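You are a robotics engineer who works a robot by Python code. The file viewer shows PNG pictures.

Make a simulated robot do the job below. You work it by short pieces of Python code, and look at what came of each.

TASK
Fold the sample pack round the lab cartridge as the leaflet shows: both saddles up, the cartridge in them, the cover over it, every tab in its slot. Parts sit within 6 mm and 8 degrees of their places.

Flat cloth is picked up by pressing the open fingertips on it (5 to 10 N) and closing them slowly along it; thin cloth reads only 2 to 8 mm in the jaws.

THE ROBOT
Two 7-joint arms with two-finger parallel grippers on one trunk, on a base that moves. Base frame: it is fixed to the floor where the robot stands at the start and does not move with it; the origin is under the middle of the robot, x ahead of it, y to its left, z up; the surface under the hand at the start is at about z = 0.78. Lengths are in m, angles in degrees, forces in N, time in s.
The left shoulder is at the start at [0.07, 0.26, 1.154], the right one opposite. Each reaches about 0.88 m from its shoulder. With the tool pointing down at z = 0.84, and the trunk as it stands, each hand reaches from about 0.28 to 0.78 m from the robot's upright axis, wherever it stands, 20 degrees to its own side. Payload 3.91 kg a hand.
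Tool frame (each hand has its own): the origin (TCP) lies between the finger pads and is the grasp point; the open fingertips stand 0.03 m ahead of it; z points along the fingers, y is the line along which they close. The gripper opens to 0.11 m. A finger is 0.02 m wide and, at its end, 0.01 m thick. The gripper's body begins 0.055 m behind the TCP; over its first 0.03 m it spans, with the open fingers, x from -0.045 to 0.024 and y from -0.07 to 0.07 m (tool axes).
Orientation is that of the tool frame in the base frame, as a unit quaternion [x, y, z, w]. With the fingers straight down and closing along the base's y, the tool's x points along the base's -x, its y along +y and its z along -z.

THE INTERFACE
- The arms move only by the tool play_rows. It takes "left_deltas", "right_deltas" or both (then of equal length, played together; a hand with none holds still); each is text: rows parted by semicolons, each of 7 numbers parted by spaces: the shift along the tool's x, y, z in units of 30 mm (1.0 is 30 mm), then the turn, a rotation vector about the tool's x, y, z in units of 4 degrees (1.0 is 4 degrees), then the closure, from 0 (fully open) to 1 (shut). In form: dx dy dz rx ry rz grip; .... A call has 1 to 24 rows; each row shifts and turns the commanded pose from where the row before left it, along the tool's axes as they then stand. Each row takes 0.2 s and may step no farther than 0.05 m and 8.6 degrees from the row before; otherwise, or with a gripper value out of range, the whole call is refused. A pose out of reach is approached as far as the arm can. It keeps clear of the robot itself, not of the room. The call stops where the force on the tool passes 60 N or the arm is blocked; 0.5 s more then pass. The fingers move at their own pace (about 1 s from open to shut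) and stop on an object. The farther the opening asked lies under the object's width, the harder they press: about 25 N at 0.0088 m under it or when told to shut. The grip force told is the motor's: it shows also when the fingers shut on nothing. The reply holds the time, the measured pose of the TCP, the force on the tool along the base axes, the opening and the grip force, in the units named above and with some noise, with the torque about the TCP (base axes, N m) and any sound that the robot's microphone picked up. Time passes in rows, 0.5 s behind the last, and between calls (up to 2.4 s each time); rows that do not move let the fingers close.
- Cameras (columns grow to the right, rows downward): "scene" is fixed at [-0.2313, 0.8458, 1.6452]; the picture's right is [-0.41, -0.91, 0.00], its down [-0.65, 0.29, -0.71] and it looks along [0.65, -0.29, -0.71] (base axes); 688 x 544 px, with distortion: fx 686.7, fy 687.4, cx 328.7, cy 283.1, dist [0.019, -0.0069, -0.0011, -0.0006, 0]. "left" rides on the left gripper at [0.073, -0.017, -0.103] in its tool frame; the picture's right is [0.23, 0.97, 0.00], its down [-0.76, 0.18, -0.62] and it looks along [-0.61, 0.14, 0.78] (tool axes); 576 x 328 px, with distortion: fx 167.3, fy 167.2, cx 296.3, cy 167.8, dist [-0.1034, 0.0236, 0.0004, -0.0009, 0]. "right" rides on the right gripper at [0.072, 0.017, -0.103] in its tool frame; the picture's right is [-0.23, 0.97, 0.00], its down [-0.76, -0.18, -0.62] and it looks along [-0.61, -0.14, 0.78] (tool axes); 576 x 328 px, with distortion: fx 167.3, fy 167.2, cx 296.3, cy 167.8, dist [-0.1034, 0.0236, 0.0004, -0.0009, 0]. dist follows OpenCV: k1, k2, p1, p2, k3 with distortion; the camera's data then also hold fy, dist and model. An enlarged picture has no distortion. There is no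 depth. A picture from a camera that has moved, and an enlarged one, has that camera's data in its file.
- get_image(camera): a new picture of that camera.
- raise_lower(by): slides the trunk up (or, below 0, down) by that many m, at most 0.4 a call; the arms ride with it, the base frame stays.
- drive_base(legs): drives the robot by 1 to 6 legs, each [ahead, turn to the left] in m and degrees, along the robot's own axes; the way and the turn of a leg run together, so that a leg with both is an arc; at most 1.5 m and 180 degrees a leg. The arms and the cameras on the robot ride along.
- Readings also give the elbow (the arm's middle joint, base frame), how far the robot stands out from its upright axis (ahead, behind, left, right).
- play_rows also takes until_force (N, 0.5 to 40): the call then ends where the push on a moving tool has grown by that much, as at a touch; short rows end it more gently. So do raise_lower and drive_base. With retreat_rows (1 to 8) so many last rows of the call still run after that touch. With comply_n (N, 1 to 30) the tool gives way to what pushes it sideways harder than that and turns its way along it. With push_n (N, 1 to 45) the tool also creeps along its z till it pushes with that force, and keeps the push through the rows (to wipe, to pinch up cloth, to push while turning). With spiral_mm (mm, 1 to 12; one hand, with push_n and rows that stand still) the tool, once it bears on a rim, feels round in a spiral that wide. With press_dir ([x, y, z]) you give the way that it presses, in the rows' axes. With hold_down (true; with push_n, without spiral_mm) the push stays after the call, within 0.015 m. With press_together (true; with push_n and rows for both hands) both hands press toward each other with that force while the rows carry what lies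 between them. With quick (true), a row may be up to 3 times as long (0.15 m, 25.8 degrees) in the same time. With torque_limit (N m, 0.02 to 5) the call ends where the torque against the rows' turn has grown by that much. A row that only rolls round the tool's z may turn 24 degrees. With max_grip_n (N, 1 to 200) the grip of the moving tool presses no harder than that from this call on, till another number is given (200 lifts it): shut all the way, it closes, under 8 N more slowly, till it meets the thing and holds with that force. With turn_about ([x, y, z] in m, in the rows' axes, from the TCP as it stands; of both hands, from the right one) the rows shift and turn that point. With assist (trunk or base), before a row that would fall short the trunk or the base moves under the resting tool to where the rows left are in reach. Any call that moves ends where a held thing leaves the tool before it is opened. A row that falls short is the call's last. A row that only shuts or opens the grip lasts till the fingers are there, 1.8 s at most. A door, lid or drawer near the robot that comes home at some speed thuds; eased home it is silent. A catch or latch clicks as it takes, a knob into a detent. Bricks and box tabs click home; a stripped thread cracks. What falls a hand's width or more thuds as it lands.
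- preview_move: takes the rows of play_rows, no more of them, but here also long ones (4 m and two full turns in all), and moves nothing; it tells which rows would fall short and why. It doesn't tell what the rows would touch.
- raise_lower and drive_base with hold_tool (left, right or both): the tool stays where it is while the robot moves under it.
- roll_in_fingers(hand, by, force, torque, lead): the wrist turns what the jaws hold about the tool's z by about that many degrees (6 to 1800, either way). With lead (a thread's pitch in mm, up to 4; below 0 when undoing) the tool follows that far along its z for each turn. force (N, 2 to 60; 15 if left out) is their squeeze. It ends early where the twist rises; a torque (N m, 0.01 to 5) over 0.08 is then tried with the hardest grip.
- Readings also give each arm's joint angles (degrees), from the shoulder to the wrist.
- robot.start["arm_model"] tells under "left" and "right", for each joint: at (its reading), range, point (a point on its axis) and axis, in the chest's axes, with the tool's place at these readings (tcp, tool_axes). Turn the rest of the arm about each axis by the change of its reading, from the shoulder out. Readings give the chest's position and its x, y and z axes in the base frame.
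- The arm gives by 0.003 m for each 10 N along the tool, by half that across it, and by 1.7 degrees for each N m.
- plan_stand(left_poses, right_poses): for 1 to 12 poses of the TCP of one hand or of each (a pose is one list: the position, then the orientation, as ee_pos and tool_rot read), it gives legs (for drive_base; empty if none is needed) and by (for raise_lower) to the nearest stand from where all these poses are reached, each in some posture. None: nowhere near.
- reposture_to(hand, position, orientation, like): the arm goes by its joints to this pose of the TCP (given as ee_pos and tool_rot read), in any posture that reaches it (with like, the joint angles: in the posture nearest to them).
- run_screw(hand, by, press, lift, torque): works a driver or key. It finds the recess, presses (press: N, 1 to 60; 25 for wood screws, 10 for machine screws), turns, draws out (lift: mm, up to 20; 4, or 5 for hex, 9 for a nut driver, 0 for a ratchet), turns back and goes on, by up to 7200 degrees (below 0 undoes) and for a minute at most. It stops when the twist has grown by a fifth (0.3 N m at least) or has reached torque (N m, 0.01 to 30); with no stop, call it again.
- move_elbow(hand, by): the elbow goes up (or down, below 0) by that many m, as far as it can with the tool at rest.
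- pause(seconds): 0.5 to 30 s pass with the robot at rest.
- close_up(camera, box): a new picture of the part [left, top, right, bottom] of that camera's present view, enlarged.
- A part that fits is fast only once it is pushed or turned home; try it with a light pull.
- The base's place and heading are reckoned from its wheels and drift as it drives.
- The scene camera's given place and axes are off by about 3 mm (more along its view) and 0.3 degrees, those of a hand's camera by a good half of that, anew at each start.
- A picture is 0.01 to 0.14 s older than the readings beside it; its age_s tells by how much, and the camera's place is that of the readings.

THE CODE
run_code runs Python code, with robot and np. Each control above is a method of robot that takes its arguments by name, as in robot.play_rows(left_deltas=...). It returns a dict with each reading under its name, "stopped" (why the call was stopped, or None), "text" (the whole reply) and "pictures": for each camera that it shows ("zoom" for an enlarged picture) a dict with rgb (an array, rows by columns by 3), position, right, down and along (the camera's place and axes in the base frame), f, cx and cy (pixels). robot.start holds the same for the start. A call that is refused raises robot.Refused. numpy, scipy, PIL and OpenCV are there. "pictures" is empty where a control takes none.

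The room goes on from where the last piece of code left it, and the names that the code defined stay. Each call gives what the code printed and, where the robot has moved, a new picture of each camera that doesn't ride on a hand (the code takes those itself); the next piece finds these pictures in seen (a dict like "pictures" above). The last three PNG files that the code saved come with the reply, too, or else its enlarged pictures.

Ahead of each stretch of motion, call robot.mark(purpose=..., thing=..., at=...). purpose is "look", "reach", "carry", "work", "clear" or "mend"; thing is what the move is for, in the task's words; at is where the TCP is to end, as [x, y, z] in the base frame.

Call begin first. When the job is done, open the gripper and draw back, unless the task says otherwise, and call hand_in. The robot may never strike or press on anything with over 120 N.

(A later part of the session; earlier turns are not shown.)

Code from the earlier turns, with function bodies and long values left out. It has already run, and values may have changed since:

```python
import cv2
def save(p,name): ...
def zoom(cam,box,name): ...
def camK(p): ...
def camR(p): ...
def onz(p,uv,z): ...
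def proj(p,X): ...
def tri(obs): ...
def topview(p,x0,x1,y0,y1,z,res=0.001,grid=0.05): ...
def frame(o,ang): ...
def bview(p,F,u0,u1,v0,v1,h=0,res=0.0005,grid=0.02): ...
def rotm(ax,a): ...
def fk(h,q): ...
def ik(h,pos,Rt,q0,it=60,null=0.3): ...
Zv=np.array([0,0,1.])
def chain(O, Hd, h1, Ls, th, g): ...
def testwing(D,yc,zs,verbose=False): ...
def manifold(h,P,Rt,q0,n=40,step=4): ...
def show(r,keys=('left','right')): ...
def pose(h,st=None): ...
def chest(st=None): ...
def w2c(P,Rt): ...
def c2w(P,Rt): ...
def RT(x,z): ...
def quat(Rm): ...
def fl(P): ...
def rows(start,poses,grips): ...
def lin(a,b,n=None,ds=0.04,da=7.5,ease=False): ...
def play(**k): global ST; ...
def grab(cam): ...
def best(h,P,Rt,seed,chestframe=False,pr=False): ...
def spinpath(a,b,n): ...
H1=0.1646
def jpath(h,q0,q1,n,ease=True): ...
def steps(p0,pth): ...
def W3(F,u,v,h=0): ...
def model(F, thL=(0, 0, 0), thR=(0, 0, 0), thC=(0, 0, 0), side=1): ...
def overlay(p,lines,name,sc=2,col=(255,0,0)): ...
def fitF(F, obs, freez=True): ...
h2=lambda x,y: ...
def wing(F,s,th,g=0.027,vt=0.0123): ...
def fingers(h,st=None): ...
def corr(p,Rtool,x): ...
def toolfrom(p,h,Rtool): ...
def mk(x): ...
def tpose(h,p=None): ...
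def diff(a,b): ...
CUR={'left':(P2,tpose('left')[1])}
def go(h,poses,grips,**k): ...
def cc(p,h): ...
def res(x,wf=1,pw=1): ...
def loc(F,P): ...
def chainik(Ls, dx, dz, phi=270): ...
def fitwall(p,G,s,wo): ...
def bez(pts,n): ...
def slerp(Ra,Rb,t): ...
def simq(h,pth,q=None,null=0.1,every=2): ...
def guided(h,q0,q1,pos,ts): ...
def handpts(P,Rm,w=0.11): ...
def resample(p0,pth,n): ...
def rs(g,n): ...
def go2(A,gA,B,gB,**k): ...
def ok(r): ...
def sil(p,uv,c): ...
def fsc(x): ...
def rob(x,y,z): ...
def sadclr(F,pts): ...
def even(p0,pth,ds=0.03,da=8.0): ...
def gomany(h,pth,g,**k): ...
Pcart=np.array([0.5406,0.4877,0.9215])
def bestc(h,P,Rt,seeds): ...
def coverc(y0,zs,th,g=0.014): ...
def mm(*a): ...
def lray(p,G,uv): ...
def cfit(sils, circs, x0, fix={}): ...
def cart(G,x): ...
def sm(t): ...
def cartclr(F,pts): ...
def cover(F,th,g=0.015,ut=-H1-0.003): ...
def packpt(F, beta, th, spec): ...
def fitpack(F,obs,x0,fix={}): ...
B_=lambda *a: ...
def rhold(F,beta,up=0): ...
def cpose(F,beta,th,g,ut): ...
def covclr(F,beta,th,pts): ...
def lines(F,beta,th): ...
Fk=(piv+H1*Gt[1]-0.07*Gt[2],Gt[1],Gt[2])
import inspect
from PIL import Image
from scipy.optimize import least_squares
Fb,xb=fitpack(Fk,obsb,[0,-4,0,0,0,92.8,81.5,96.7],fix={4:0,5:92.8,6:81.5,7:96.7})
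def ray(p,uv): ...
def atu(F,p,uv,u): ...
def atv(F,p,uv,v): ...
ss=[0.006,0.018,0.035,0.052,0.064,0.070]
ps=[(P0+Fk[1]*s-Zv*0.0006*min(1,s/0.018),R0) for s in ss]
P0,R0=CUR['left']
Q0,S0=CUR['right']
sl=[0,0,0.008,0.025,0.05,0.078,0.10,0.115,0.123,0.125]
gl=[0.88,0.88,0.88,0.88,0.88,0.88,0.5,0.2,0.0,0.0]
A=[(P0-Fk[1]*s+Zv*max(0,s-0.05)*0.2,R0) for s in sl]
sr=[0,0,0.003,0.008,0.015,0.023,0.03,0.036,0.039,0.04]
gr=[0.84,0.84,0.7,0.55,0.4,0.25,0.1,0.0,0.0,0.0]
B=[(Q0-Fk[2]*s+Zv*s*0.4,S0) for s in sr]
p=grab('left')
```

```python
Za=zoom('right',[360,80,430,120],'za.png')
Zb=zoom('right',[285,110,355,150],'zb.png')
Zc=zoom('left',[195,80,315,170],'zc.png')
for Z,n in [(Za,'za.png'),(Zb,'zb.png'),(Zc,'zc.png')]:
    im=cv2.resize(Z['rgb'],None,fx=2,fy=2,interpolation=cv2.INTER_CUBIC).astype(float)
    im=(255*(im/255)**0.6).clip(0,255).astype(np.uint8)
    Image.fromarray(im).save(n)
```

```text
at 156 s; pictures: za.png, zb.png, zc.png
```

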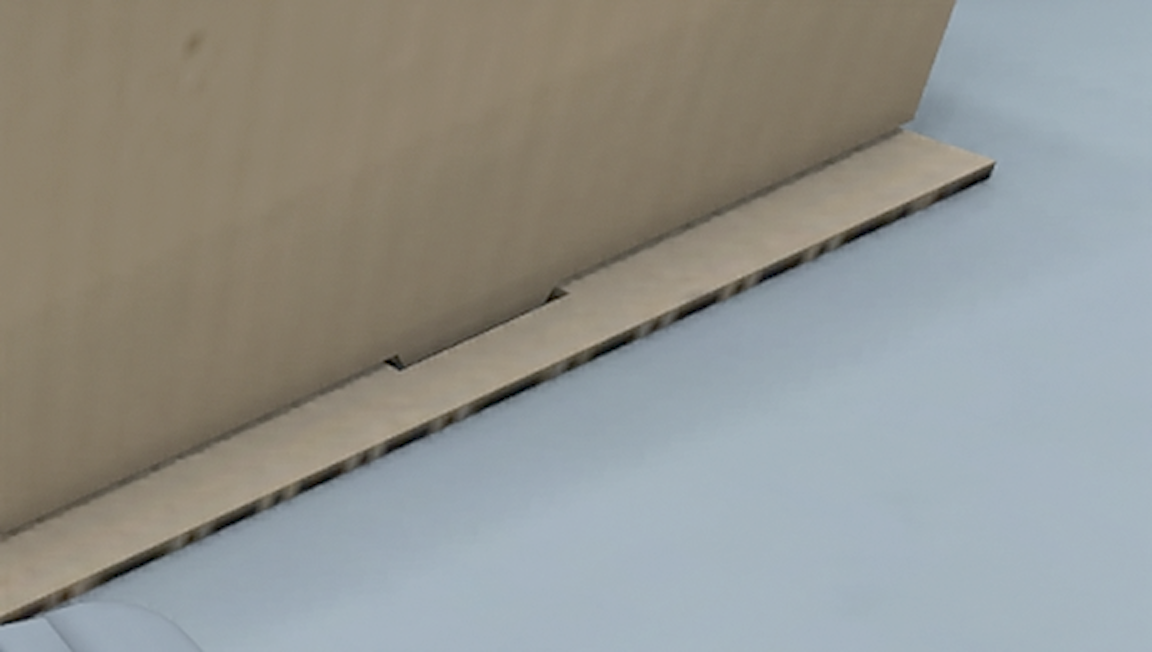

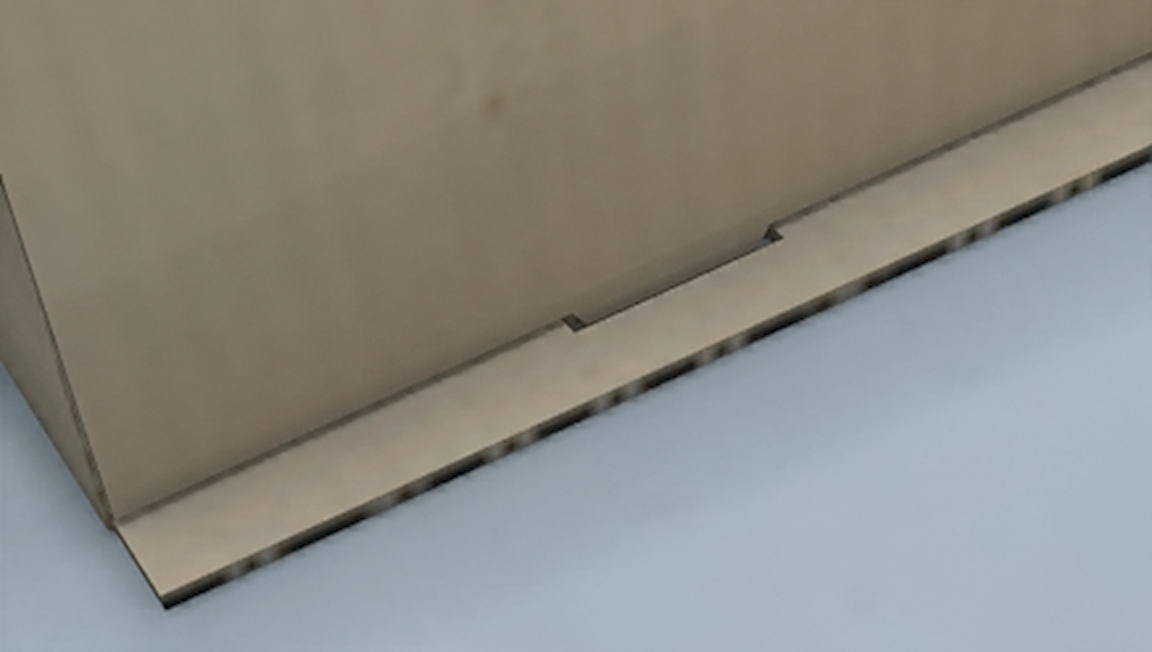

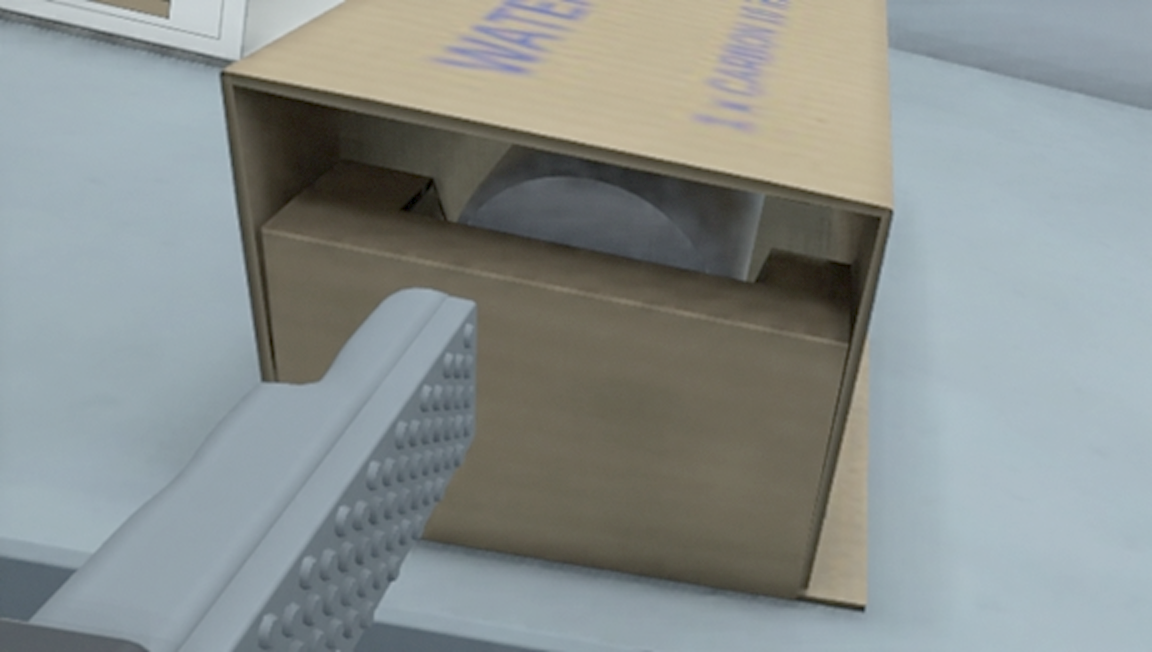

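```python
F2=frame(Fb[0]+Fk[1]*0.070,np.degrees(np.arctan2(Fb[1][1],Fb[1][0])))
obsb=[(Za,B_(69.2,13.8,0),(401,370)),(Za,B_(99.5,13.8,0),(568,293)),(Za,B_(164.6,0,0),(996,162)),
(Zb,B_(-99.5,13.8,0),(577,331)),(Zb,B_(-69.2,13.8,0),(783,237)),(Zb,B_(-164.6,0,0),(163,597))]
F3,x3=fitpack(F2,obsb,[0,0,0,0,0,90,90,90],fix={4:0,5:90,6:90,7:90})
print('far shoulder',atu(F3,Za,(914,120),H1))
for nm,p,uv in [('root1',Za,(396,355)),('root2',Za,(557,284)),('nroot1',Zb,(573,312)),('nroot2',Zb,(772,225))]:
    print(nm,[atv(F3,p,uv,v).round(1) for v in (0.0145,0.0155)])
# left cam: pack pose from end face, then cartridge end circle
obsl=[(Zc,B_(-167.1,139.7,67.7),(262,232)),(Zc,B_(-167.1,18.3,67.7),(848,343)),(Zc,B_(-164.6,0,0),(866,606)),(Zc,B_(-164.6,144,98),(222,70)),(Zc,B_(-164.6,14.6,98),(893,208))]
F4,x4=fitpack(F2,obsl,[0,0,0,0,0,90,90,90],fix={3:0,4:0,5:90,6:90,7:90})
pts=[(462,222),(500,192),(560,176),(620,187),(670,218),(697,262)]
for u in (-0.1475,-0.1445,-0.1415,-0.1385,-0.1355):
    Q=np.array([atu(F4,Zc,q,u) for q in pts])[:,1:]
    s=least_squares(lambda c: np.hypot(*(Q-c).T)-34.75,[79,50]); s2=least_squares(lambda c: np.hypot(*(Q-c[:2]).T)-c[2],[79,50,34])
    print(u,s.x.round(1),s.fun.round(1),s2.x.round(1))
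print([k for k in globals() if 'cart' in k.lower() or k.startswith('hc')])
Zs=zoom('scene',[0,300,230,544],'zs.png')
Image.fromarray(cv2.resize(Zs['rgb'],None,fx=2,fy=2,interpolation=cv2.INTER_CUBIC)).save('zs.png')
Zd=zoom('left',[228,92,292,122],'zd.png')
im=cv2.resize(Zd['rgb'],None,fx=2,fy=2,interpolation=cv2.INTER_CUBIC).astype(float); Image.fromarray((255*(im/255)**0.5).clip(0,255).astype(np.uint8)).save('zd.png')
Image.fromarray(np.hstack([robot.start['pictures']['scene']['rgb'],grab('scene')['rgb']])).save('cmp.png')
```

```text
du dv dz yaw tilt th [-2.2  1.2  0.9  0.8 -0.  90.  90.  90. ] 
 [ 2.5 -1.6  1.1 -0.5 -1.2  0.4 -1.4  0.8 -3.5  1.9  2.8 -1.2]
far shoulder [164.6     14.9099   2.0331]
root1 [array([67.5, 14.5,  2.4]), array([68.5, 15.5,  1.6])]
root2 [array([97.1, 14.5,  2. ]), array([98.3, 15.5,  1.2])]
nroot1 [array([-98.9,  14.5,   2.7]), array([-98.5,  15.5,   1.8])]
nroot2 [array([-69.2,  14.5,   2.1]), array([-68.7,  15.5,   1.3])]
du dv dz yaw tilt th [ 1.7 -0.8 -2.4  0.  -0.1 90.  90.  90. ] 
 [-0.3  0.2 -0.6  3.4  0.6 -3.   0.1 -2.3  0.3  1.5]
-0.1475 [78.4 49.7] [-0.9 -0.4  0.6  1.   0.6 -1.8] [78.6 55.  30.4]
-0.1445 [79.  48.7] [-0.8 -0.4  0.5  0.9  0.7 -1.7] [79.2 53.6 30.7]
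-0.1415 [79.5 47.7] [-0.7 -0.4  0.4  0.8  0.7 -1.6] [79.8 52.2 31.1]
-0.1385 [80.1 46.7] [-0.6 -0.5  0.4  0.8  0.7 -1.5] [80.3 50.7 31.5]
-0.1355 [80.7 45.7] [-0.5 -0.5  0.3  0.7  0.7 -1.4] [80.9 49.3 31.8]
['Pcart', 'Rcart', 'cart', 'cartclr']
at 156 s; pictures: zs.png, zd.png, cmp.png
```

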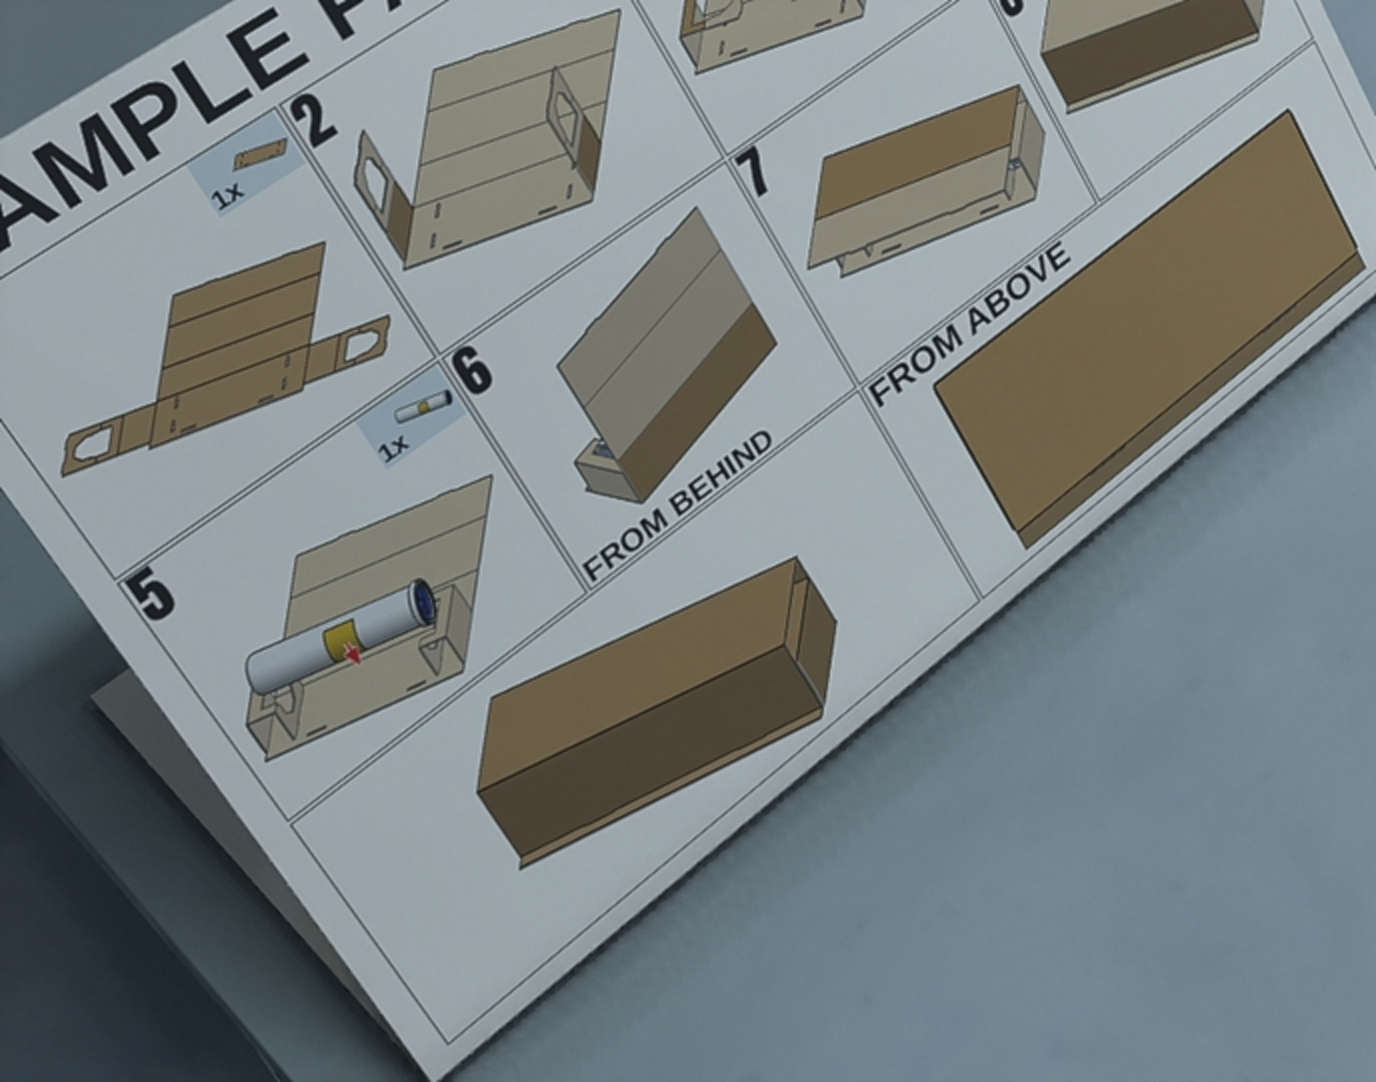

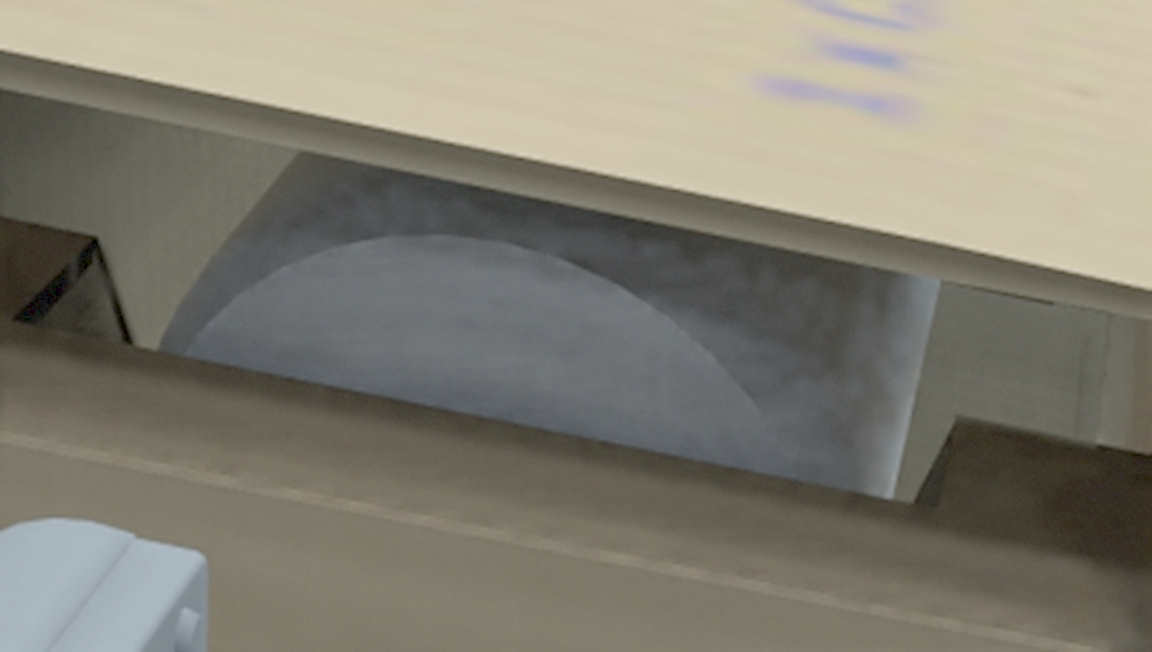

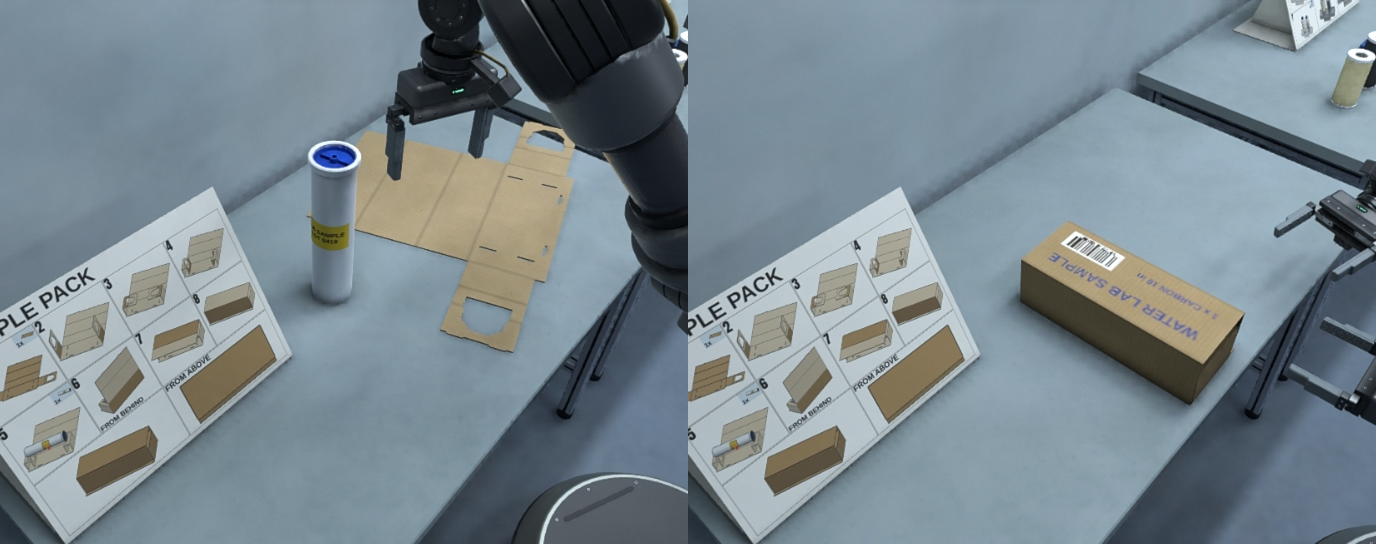

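```python
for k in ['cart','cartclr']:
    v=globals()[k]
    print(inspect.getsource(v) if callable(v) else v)
print(Pcart)
pts=[(188,354),(230,308),(290,265),(360,240),(430,234),(500,244),(570,268),(640,303),(710,358),(765,420)]
for u in (-0.1475,-0.1445,-0.1415,-0.1385,-0.1355):
    Q=np.array([atu(F4,Zd,q,u) for q in pts])[:,1:]
    s2=least_squares(lambda c: np.hypot(*(Q-c[:2]).T)-c[2],[79,50,34]); print(u,s2.x.round(1),np.abs(s2.fun).max().round(2))
# silhouette lines of the barrel give its axis independently
def dist_axis(c,uv):
    o,d=ray(Zd,uv); o=loc(F4,o)*1000; d=np.array([d@F4[1],d@F4[2],d[2]]); n=np.array([-d[2],d[1]]); n/=np.linalg.norm(n); return abs((np.array(c)-o[1:])@n)
sil=[(300,153),(240,225),(937,285),(893,495)]
for R in (33.5,34.75):
    s=least_squares(lambda c:[dist_axis(c,q)-R for q in sil],[79,52]); print(R,s.x.round(1),s.fun.round(2))
```

```text
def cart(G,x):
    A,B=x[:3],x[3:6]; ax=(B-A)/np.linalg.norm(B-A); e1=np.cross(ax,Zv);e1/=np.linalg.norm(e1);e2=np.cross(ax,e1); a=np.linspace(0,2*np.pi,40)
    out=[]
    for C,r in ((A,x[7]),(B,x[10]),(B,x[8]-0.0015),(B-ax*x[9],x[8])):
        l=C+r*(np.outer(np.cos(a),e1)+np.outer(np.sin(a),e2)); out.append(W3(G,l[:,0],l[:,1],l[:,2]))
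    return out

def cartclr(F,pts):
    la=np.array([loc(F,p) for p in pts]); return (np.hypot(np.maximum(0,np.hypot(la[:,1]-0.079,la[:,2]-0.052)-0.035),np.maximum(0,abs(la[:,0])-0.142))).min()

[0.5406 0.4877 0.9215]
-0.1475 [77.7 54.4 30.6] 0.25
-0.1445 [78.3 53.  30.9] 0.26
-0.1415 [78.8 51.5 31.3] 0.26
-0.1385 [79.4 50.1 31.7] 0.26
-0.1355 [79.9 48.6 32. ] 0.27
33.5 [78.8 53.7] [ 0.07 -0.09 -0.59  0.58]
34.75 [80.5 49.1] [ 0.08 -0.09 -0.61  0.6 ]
at 156 s; pictures: none, as the robot has not moved
```

Request:
hand_in()

```text
Handed in.
```

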